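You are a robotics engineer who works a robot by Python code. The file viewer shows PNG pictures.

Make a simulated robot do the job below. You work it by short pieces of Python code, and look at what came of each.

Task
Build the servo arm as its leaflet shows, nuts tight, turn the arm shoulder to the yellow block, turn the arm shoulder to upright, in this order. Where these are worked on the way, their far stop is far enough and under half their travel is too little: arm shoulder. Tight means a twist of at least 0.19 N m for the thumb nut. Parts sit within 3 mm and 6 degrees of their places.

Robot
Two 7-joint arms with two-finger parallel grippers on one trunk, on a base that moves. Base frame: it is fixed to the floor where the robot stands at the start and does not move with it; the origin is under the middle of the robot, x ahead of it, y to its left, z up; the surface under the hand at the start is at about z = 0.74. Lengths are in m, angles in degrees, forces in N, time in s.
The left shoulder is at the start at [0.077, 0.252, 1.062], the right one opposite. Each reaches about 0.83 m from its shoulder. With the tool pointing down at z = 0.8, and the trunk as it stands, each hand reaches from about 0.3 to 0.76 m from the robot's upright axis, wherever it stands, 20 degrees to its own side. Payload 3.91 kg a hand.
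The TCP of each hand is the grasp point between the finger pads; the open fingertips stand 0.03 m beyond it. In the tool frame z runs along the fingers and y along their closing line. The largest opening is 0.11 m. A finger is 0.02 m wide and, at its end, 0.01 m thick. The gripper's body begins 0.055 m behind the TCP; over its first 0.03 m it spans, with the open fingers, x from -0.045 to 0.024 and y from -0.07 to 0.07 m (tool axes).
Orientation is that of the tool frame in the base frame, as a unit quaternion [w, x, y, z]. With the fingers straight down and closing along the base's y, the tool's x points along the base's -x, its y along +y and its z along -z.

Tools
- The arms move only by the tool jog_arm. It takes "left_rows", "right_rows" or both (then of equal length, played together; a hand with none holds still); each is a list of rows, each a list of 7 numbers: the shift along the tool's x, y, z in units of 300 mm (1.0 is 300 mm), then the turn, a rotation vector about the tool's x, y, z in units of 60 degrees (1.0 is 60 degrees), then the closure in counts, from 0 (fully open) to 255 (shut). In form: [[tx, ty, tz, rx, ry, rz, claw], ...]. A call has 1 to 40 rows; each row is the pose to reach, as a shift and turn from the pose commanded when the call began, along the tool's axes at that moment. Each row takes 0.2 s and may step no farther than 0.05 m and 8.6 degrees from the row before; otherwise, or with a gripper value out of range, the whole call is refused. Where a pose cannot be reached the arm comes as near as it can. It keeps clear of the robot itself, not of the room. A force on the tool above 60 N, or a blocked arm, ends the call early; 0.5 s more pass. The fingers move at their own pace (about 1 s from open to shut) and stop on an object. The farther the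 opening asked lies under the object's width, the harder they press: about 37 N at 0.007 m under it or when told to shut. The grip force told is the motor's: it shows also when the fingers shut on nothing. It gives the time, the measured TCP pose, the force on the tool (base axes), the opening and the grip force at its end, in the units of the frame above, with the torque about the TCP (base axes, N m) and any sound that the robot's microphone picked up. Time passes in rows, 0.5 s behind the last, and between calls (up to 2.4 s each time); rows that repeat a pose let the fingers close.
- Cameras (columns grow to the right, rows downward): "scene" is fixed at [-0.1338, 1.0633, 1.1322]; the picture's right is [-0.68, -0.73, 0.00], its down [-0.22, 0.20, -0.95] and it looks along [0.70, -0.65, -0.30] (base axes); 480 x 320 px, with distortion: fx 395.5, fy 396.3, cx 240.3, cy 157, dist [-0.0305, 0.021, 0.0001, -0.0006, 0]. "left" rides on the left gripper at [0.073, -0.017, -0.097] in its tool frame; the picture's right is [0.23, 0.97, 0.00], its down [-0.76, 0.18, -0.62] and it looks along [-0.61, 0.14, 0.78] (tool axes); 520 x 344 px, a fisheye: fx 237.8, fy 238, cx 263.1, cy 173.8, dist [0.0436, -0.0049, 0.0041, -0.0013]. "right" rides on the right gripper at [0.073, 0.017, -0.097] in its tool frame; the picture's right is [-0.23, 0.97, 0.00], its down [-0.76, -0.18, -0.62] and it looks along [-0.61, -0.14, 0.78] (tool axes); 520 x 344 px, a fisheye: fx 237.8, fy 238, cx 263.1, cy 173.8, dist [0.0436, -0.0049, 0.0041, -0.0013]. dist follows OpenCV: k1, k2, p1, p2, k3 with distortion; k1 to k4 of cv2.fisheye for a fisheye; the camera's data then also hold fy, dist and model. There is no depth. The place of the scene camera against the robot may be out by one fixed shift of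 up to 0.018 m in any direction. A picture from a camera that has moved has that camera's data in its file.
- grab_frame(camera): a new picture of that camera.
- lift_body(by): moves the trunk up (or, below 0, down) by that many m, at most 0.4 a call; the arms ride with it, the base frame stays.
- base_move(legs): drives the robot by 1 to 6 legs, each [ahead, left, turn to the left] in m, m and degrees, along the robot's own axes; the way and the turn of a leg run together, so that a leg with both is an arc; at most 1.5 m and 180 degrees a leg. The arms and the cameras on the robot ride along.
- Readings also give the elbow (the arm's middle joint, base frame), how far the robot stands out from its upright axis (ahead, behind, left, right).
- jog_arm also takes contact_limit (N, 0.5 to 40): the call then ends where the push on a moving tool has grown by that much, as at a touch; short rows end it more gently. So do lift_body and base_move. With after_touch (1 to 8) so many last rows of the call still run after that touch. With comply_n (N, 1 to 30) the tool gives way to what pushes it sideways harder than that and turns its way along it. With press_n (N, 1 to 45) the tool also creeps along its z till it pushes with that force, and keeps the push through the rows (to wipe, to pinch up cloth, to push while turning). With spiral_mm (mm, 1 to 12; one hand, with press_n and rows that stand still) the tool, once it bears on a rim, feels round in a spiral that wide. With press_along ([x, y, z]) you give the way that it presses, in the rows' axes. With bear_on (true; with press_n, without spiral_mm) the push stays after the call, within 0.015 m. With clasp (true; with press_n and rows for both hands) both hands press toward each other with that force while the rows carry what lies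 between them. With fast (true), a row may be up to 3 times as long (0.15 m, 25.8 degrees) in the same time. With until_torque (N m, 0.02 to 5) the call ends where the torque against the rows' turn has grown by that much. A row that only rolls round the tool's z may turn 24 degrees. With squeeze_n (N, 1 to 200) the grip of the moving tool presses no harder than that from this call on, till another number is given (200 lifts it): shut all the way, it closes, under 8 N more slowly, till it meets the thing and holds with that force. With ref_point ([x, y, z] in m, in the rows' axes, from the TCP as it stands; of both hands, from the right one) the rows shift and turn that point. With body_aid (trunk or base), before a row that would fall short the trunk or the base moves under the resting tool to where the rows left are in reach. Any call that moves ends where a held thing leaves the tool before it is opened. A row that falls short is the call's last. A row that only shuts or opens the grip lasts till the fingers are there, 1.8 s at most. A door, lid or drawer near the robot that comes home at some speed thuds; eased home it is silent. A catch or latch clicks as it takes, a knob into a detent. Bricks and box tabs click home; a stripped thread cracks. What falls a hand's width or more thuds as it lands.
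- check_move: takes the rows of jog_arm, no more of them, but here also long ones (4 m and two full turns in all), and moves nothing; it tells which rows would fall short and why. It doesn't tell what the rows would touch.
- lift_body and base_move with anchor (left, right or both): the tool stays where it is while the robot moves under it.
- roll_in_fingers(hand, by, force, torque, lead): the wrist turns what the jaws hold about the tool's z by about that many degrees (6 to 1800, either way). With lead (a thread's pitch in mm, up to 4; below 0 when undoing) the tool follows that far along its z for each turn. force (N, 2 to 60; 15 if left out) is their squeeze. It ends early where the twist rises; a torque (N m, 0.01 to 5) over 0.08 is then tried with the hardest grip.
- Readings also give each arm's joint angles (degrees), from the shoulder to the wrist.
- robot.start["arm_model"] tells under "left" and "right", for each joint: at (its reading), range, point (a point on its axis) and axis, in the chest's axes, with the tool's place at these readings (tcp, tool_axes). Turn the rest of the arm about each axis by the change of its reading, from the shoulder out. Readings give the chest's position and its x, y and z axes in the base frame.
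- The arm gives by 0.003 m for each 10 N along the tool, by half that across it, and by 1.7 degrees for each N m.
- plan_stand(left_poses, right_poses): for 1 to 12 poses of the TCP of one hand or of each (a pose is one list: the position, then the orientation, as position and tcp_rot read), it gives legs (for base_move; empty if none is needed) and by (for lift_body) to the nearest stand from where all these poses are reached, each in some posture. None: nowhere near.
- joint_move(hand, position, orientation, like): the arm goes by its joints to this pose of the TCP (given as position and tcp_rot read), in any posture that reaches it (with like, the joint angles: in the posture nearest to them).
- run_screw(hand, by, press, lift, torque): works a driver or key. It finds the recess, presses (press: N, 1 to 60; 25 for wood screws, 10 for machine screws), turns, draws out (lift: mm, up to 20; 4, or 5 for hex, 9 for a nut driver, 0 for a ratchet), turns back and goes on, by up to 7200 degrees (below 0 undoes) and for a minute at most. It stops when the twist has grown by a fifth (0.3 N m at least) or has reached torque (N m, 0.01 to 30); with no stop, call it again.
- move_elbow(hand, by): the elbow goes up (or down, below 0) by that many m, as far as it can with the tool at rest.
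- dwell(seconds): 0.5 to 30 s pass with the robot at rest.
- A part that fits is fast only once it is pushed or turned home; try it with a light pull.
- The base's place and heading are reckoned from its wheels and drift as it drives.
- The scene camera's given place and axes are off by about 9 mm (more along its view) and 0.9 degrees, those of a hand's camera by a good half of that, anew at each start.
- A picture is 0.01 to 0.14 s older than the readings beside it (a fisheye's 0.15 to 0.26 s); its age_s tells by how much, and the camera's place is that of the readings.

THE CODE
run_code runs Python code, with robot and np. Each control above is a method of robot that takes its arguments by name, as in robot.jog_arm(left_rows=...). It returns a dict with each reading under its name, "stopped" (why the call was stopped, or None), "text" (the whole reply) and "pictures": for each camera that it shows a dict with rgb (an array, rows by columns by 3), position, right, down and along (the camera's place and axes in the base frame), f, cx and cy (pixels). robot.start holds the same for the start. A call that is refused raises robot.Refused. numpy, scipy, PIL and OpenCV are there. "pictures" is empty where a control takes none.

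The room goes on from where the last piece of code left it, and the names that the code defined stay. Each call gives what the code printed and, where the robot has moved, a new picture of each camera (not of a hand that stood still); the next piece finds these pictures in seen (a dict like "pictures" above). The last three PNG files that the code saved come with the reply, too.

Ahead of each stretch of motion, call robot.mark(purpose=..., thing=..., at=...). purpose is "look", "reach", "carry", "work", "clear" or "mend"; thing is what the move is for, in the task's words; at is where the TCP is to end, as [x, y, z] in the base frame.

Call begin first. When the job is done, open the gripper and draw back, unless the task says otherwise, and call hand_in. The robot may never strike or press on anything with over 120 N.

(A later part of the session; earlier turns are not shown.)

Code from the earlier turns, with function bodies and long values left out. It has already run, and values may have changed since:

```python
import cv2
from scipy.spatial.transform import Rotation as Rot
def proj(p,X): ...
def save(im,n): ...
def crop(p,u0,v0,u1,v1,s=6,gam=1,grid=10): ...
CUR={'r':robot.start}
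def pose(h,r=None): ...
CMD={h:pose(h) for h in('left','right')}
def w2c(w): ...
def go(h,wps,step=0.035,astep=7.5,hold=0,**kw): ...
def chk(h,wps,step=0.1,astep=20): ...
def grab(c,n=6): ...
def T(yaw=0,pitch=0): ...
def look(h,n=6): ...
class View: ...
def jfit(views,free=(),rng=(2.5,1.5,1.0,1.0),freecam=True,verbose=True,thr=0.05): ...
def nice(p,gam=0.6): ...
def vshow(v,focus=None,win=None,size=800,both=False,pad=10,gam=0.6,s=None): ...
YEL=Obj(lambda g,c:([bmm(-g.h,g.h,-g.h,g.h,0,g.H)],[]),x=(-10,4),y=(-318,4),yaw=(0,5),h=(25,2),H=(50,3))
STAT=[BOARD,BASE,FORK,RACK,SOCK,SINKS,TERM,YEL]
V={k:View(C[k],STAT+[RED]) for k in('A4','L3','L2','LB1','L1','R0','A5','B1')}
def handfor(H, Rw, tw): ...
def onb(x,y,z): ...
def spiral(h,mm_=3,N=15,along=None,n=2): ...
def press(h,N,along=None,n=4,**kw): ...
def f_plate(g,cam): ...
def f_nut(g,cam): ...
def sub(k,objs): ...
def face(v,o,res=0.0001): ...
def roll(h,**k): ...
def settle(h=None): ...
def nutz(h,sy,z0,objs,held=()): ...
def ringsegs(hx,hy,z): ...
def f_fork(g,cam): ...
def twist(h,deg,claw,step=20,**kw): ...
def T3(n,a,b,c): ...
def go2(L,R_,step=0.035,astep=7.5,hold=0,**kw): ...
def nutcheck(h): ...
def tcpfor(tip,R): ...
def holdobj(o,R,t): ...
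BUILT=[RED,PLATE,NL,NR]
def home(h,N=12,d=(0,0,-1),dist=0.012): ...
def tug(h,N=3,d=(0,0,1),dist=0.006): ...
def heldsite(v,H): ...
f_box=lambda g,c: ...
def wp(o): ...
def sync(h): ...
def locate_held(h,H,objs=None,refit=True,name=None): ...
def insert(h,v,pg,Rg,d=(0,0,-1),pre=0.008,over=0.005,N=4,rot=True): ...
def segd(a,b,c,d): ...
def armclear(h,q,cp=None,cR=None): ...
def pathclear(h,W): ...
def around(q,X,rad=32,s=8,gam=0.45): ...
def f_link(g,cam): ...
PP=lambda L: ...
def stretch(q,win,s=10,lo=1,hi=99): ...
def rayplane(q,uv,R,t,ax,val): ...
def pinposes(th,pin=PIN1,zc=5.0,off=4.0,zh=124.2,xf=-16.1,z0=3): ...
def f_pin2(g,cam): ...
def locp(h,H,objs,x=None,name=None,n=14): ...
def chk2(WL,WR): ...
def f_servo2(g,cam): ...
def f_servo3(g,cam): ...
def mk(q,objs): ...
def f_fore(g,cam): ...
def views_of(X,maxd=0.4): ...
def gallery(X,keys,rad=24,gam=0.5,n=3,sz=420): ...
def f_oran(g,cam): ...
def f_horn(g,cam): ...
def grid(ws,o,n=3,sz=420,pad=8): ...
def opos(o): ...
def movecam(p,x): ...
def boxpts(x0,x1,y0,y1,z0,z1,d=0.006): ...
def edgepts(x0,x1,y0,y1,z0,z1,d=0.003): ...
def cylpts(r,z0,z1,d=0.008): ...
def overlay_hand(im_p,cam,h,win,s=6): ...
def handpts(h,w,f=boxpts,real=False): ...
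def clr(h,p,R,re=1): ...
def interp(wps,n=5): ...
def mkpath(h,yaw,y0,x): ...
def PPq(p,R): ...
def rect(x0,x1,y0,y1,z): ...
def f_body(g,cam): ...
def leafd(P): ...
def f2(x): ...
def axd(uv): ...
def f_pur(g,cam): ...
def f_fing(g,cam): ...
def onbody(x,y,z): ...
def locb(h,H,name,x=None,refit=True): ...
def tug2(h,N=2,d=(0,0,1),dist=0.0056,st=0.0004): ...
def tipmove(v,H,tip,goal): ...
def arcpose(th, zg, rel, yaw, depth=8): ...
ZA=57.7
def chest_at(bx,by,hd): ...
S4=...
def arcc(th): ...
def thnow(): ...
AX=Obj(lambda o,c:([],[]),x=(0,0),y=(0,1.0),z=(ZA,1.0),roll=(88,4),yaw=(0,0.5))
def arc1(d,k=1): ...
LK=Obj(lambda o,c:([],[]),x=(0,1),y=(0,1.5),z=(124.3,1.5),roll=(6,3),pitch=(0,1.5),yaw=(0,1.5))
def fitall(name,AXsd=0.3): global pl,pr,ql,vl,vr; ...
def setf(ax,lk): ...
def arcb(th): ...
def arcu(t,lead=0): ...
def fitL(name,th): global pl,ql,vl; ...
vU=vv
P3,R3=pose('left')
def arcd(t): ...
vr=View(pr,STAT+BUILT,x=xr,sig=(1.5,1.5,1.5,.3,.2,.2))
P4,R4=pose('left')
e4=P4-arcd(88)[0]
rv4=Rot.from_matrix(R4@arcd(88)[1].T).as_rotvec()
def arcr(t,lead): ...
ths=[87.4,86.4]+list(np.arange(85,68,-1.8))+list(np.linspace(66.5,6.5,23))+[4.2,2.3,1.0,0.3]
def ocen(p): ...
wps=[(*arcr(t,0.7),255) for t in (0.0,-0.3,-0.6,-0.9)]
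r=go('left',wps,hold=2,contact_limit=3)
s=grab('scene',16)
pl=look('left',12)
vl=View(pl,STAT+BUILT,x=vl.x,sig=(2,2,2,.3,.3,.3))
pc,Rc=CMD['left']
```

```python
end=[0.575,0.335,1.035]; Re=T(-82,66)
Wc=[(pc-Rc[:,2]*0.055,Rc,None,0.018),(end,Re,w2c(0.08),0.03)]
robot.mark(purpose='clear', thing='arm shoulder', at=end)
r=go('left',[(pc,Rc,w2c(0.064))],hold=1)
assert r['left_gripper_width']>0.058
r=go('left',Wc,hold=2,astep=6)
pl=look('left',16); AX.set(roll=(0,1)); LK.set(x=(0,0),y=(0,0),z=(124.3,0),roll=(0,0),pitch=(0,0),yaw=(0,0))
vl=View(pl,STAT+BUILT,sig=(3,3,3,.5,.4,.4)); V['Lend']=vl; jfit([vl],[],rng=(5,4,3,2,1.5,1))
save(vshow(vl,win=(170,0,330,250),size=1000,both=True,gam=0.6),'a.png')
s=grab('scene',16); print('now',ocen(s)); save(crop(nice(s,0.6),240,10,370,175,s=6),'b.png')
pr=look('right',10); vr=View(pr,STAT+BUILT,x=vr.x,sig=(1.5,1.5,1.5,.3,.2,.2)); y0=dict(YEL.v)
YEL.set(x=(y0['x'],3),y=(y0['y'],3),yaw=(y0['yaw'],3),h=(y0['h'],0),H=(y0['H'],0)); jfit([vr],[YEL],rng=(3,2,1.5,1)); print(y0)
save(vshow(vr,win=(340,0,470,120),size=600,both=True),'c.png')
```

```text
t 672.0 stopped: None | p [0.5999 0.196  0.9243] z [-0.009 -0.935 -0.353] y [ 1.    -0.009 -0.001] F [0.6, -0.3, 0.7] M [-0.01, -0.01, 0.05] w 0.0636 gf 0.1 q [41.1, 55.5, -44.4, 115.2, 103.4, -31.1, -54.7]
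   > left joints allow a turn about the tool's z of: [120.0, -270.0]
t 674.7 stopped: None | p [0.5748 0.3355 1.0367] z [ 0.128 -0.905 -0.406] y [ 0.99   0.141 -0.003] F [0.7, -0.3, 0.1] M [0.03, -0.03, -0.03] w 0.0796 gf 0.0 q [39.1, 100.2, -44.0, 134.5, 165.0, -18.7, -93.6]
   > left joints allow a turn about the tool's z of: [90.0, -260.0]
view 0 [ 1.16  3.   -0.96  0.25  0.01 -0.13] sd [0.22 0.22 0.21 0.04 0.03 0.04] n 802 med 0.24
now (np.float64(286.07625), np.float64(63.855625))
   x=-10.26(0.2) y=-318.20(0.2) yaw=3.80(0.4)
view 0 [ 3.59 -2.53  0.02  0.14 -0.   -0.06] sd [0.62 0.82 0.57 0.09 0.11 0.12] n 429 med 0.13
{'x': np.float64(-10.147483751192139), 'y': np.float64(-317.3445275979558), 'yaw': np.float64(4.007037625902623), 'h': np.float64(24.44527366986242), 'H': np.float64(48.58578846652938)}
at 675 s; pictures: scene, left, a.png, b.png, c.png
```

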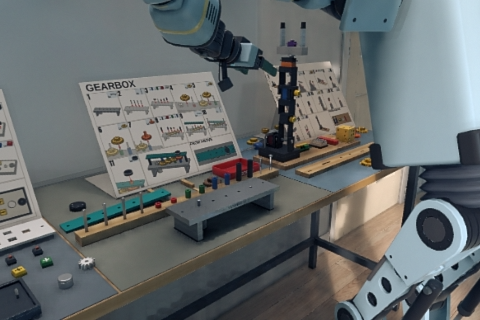

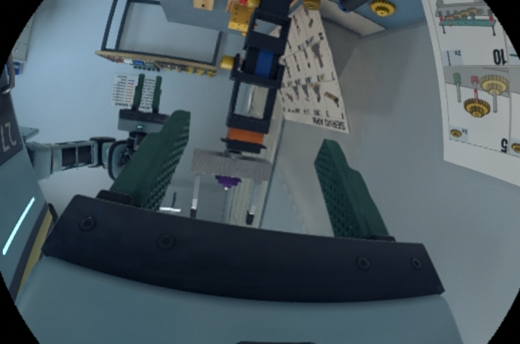

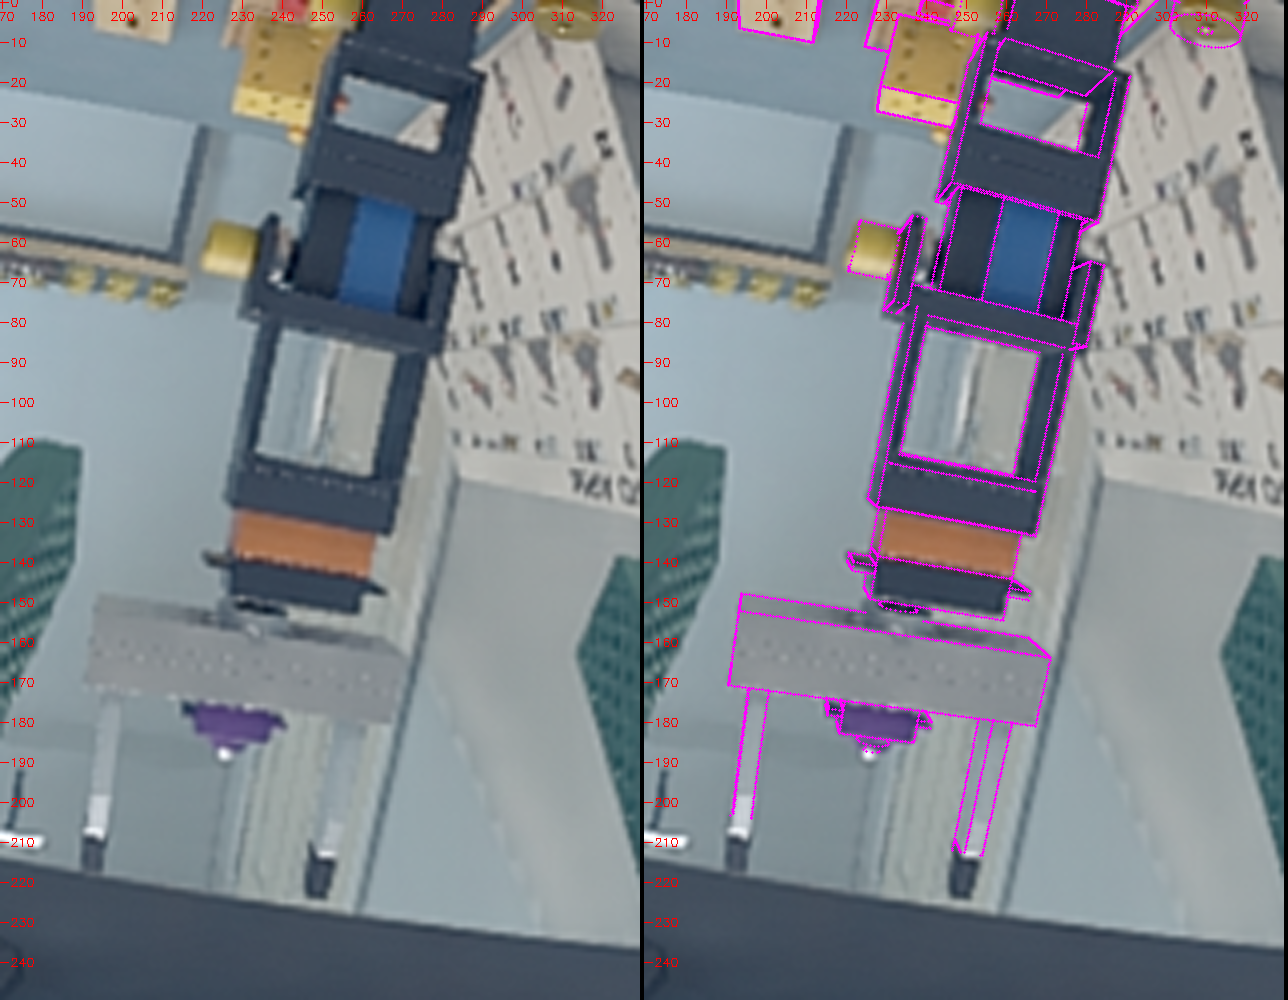

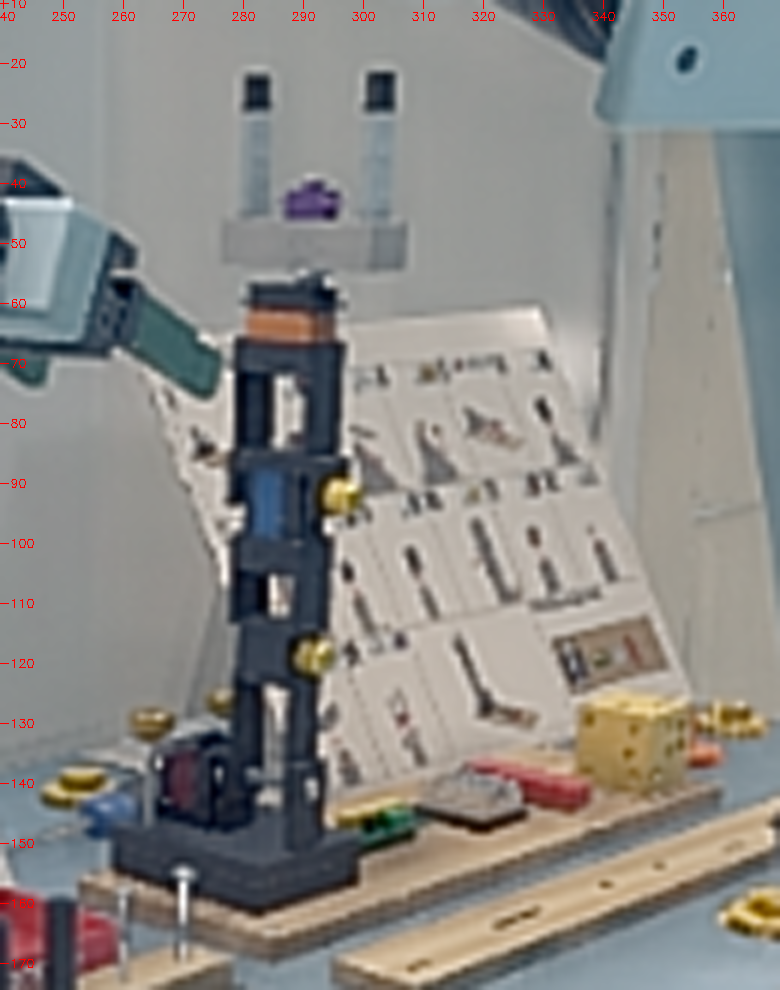

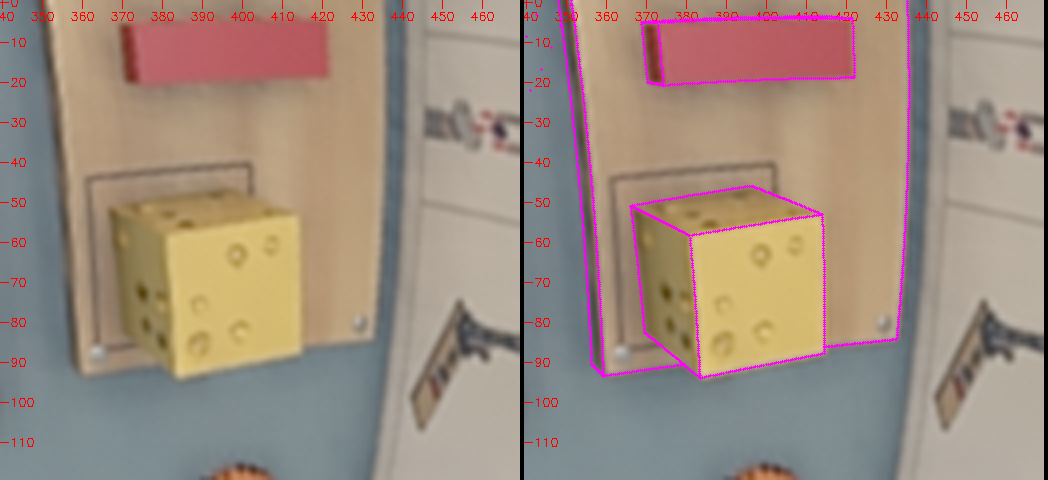

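```python
def pcen(p):
    im=p['rgb'][36:50,283:300].astype(float); w=np.clip(im[...,2]-im[...,1]-15,0,None)
    return (w.sum(0)@np.arange(283,300))/w.sum(), (w.sum(1)@np.arange(36,50))/w.sum()
print('purple ref',pcen(S4),'now',pcen(s))
s0=robot.start['pictures']['scene']['rgb']
save(cv2.resize(np.vstack([s0,np.uint8(s['rgb'])]),None,fx=2,fy=2,interpolation=cv2.INTER_CUBIC),'a.png')
r=CUR['r']; print(r['left_position'],r['left_gripper_width'],r['right_position'],r['right_gripper_width'])
```

```text
purple ref (np.float64(290.83501683501686), np.float64(43.341750841750844)) now (np.float64(291.1816745655608), np.float64(43.330173775671405))
[0.5748, 0.3355, 1.0367] 0.0796 [0.4112, -0.1155, 0.9919] 0.0299
at 675 s; pictures: a.png
```

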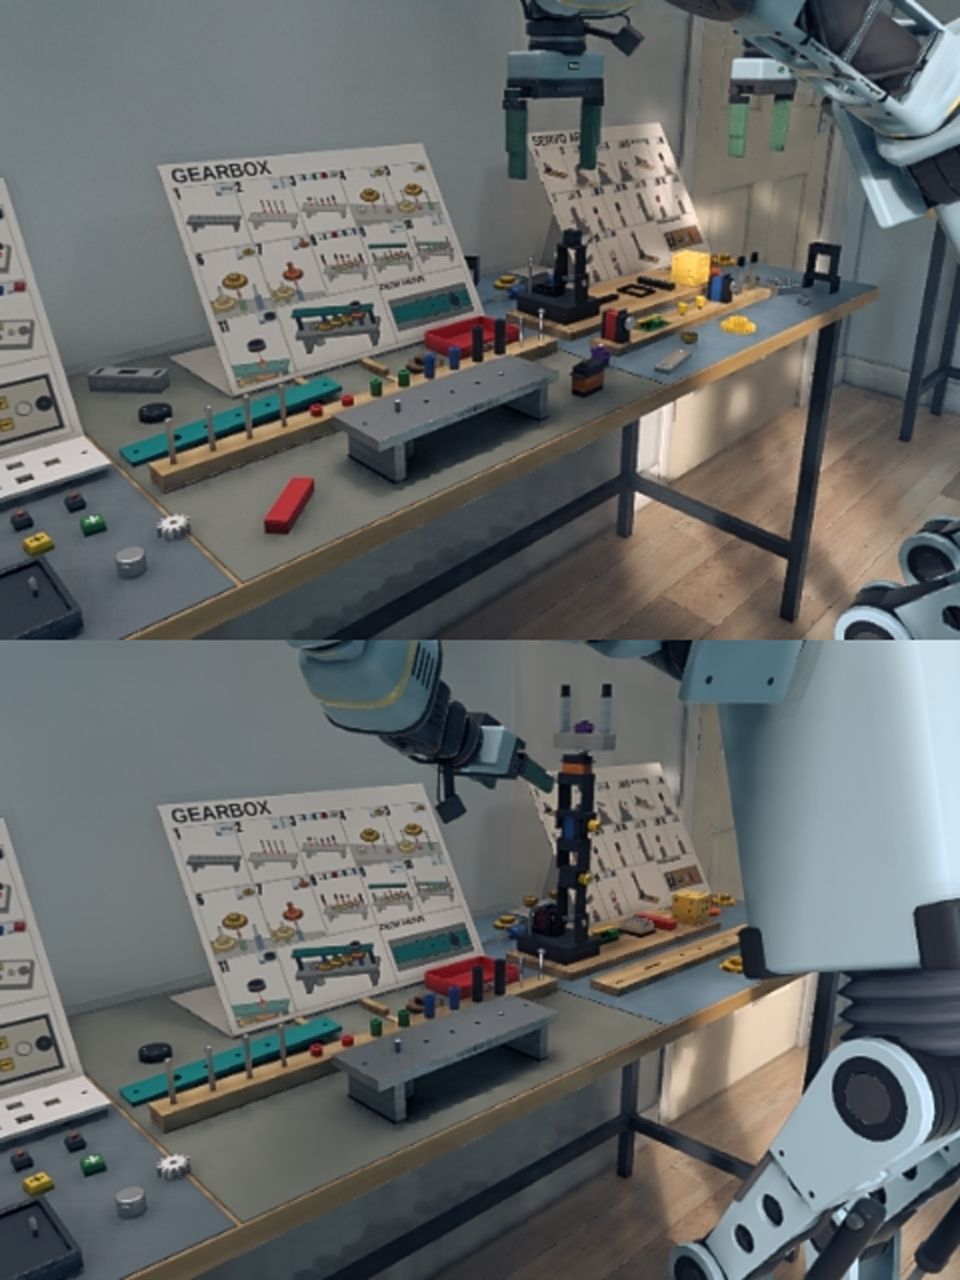

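```python
s2=grab('scene',40)
def st(p,win,s=16):
    u0,v0,u1,v1=win; im=p['rgb'][v0:v1,u0:u1].astype(float); g=im.mean(2); a,b=np.percentile(g,[1,99.5]); im=np.clip((im-a)/(b-a),0,1)*255
    qq=dict(p); full=np.zeros(p['rgb'].shape,np.uint8); full[v0:v1,u0:u1]=im; qq['rgb']=full
    return crop(qq,u0,v0,u1,v1,s)
save(np.hstack([st(S4,(274,34,312,74)),st(s2,(274,34,312,74))]),'a.png')
np.set_printoptions(linewidth=220)
for nm,P in (('ref',S4),('now',s2)):
    g=P['rgb'].astype(float)
    print(nm,'purple G',np.round(g[43:46,284:299,1].mean(0)))
    print(nm,'body',np.round(g[49:53,298:311].mean((0,2))))
    print(nm,'servo',np.round(g[58:60,278:299].mean((0,2))))
    print(nm,'fore',np.round(g[68:71,276:300].mean((0,2))))
a=crop(nice(V['R90'].p,0.6),360,0,450,100,s=7); b=crop(nice(V['Re'].p,0.6),361,3,451,103,s=7)
save(np.hstack([a,b]),'b.png')
```

```text
ref purple G [119. 111.  87.  43.  31.  31.  30.  30.  29.  24.  30.  47.  96. 114. 114.]
ref body [ 88.  88.  88.  77.  71.  73.  73.  71.  71. 112. 114. 113. 113.]
ref servo [ 29.  32.  40.  43.  31.  24.  25.  25.  25.  25.  25.  23.  24.  18.  11.  14.  18.  61. 112. 113. 110.]
ref fore [113. 121.  61.  25.  28.  29.  28.  27.  28.  27.  27.  27.  28.  28.  27.  22.  22.  22.  22.  17.  38. 130. 141. 138.]
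now purple G [ 80.  95.  90.  61.  34.  32.  31.  31.  30.  32.  28.  29.  65.  97. 105.]
now body [ 95.  94.  93.  88.  75.  76.  76.  76.  75.  84. 111. 111. 110.]
now servo [108. 108. 102.  66.  26.  25.  26.  26.  26.  25.  25.  24.  22.  20.  13.   9.  17.  29.  86. 114. 111.]
now fore [ 60.  97.  88.  33.  26.  29.  29.  29.  27.  27.  27.  27.  27.  28.  29.  23.  21.  22.  22.  19.  23.  78. 141. 138.]
at 675 s; pictures: a.png, b.png
```

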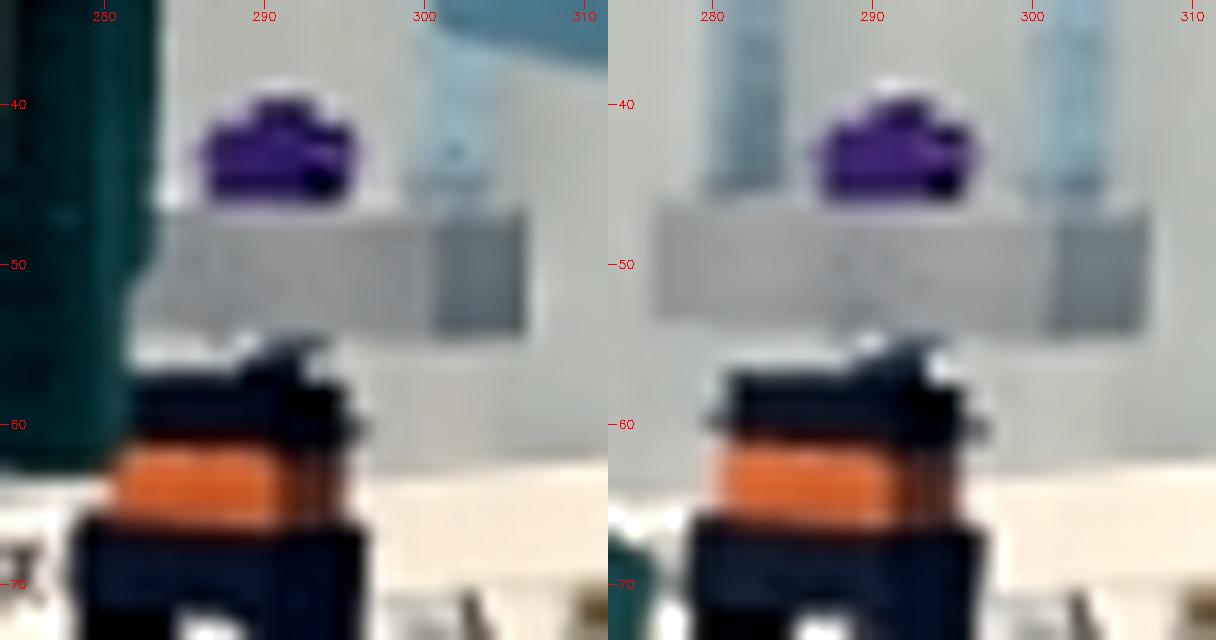

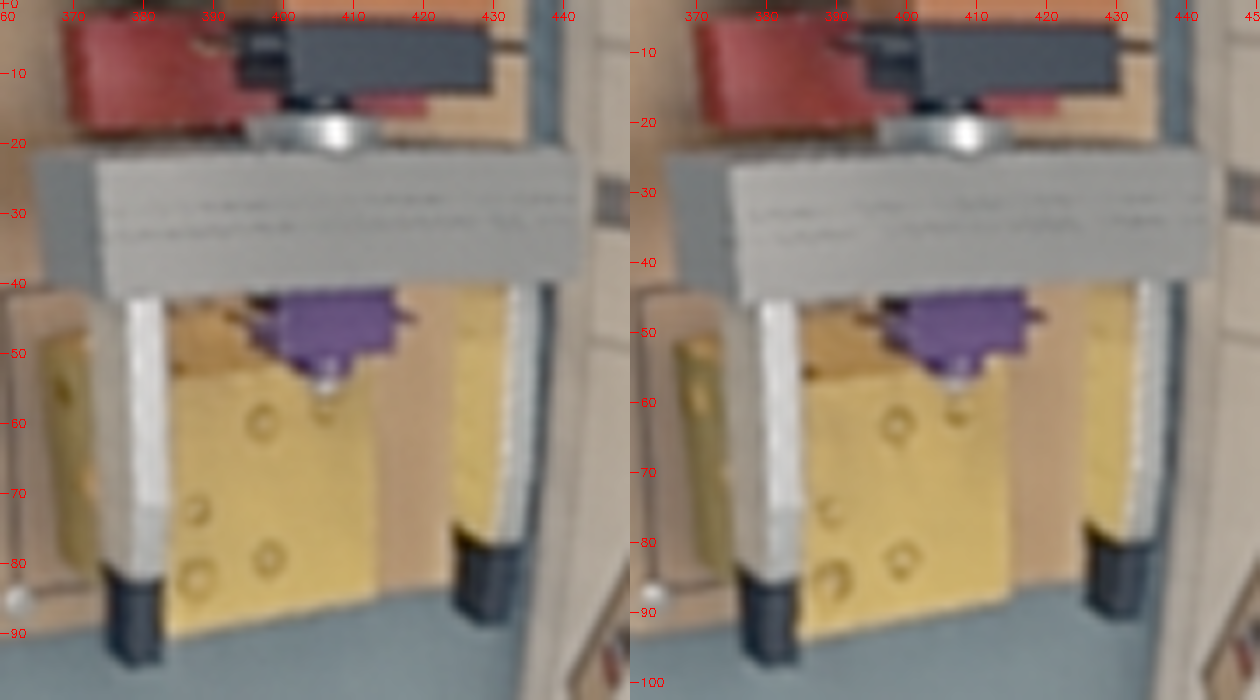

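Request:
hand_in()

```text
Handed in.
```

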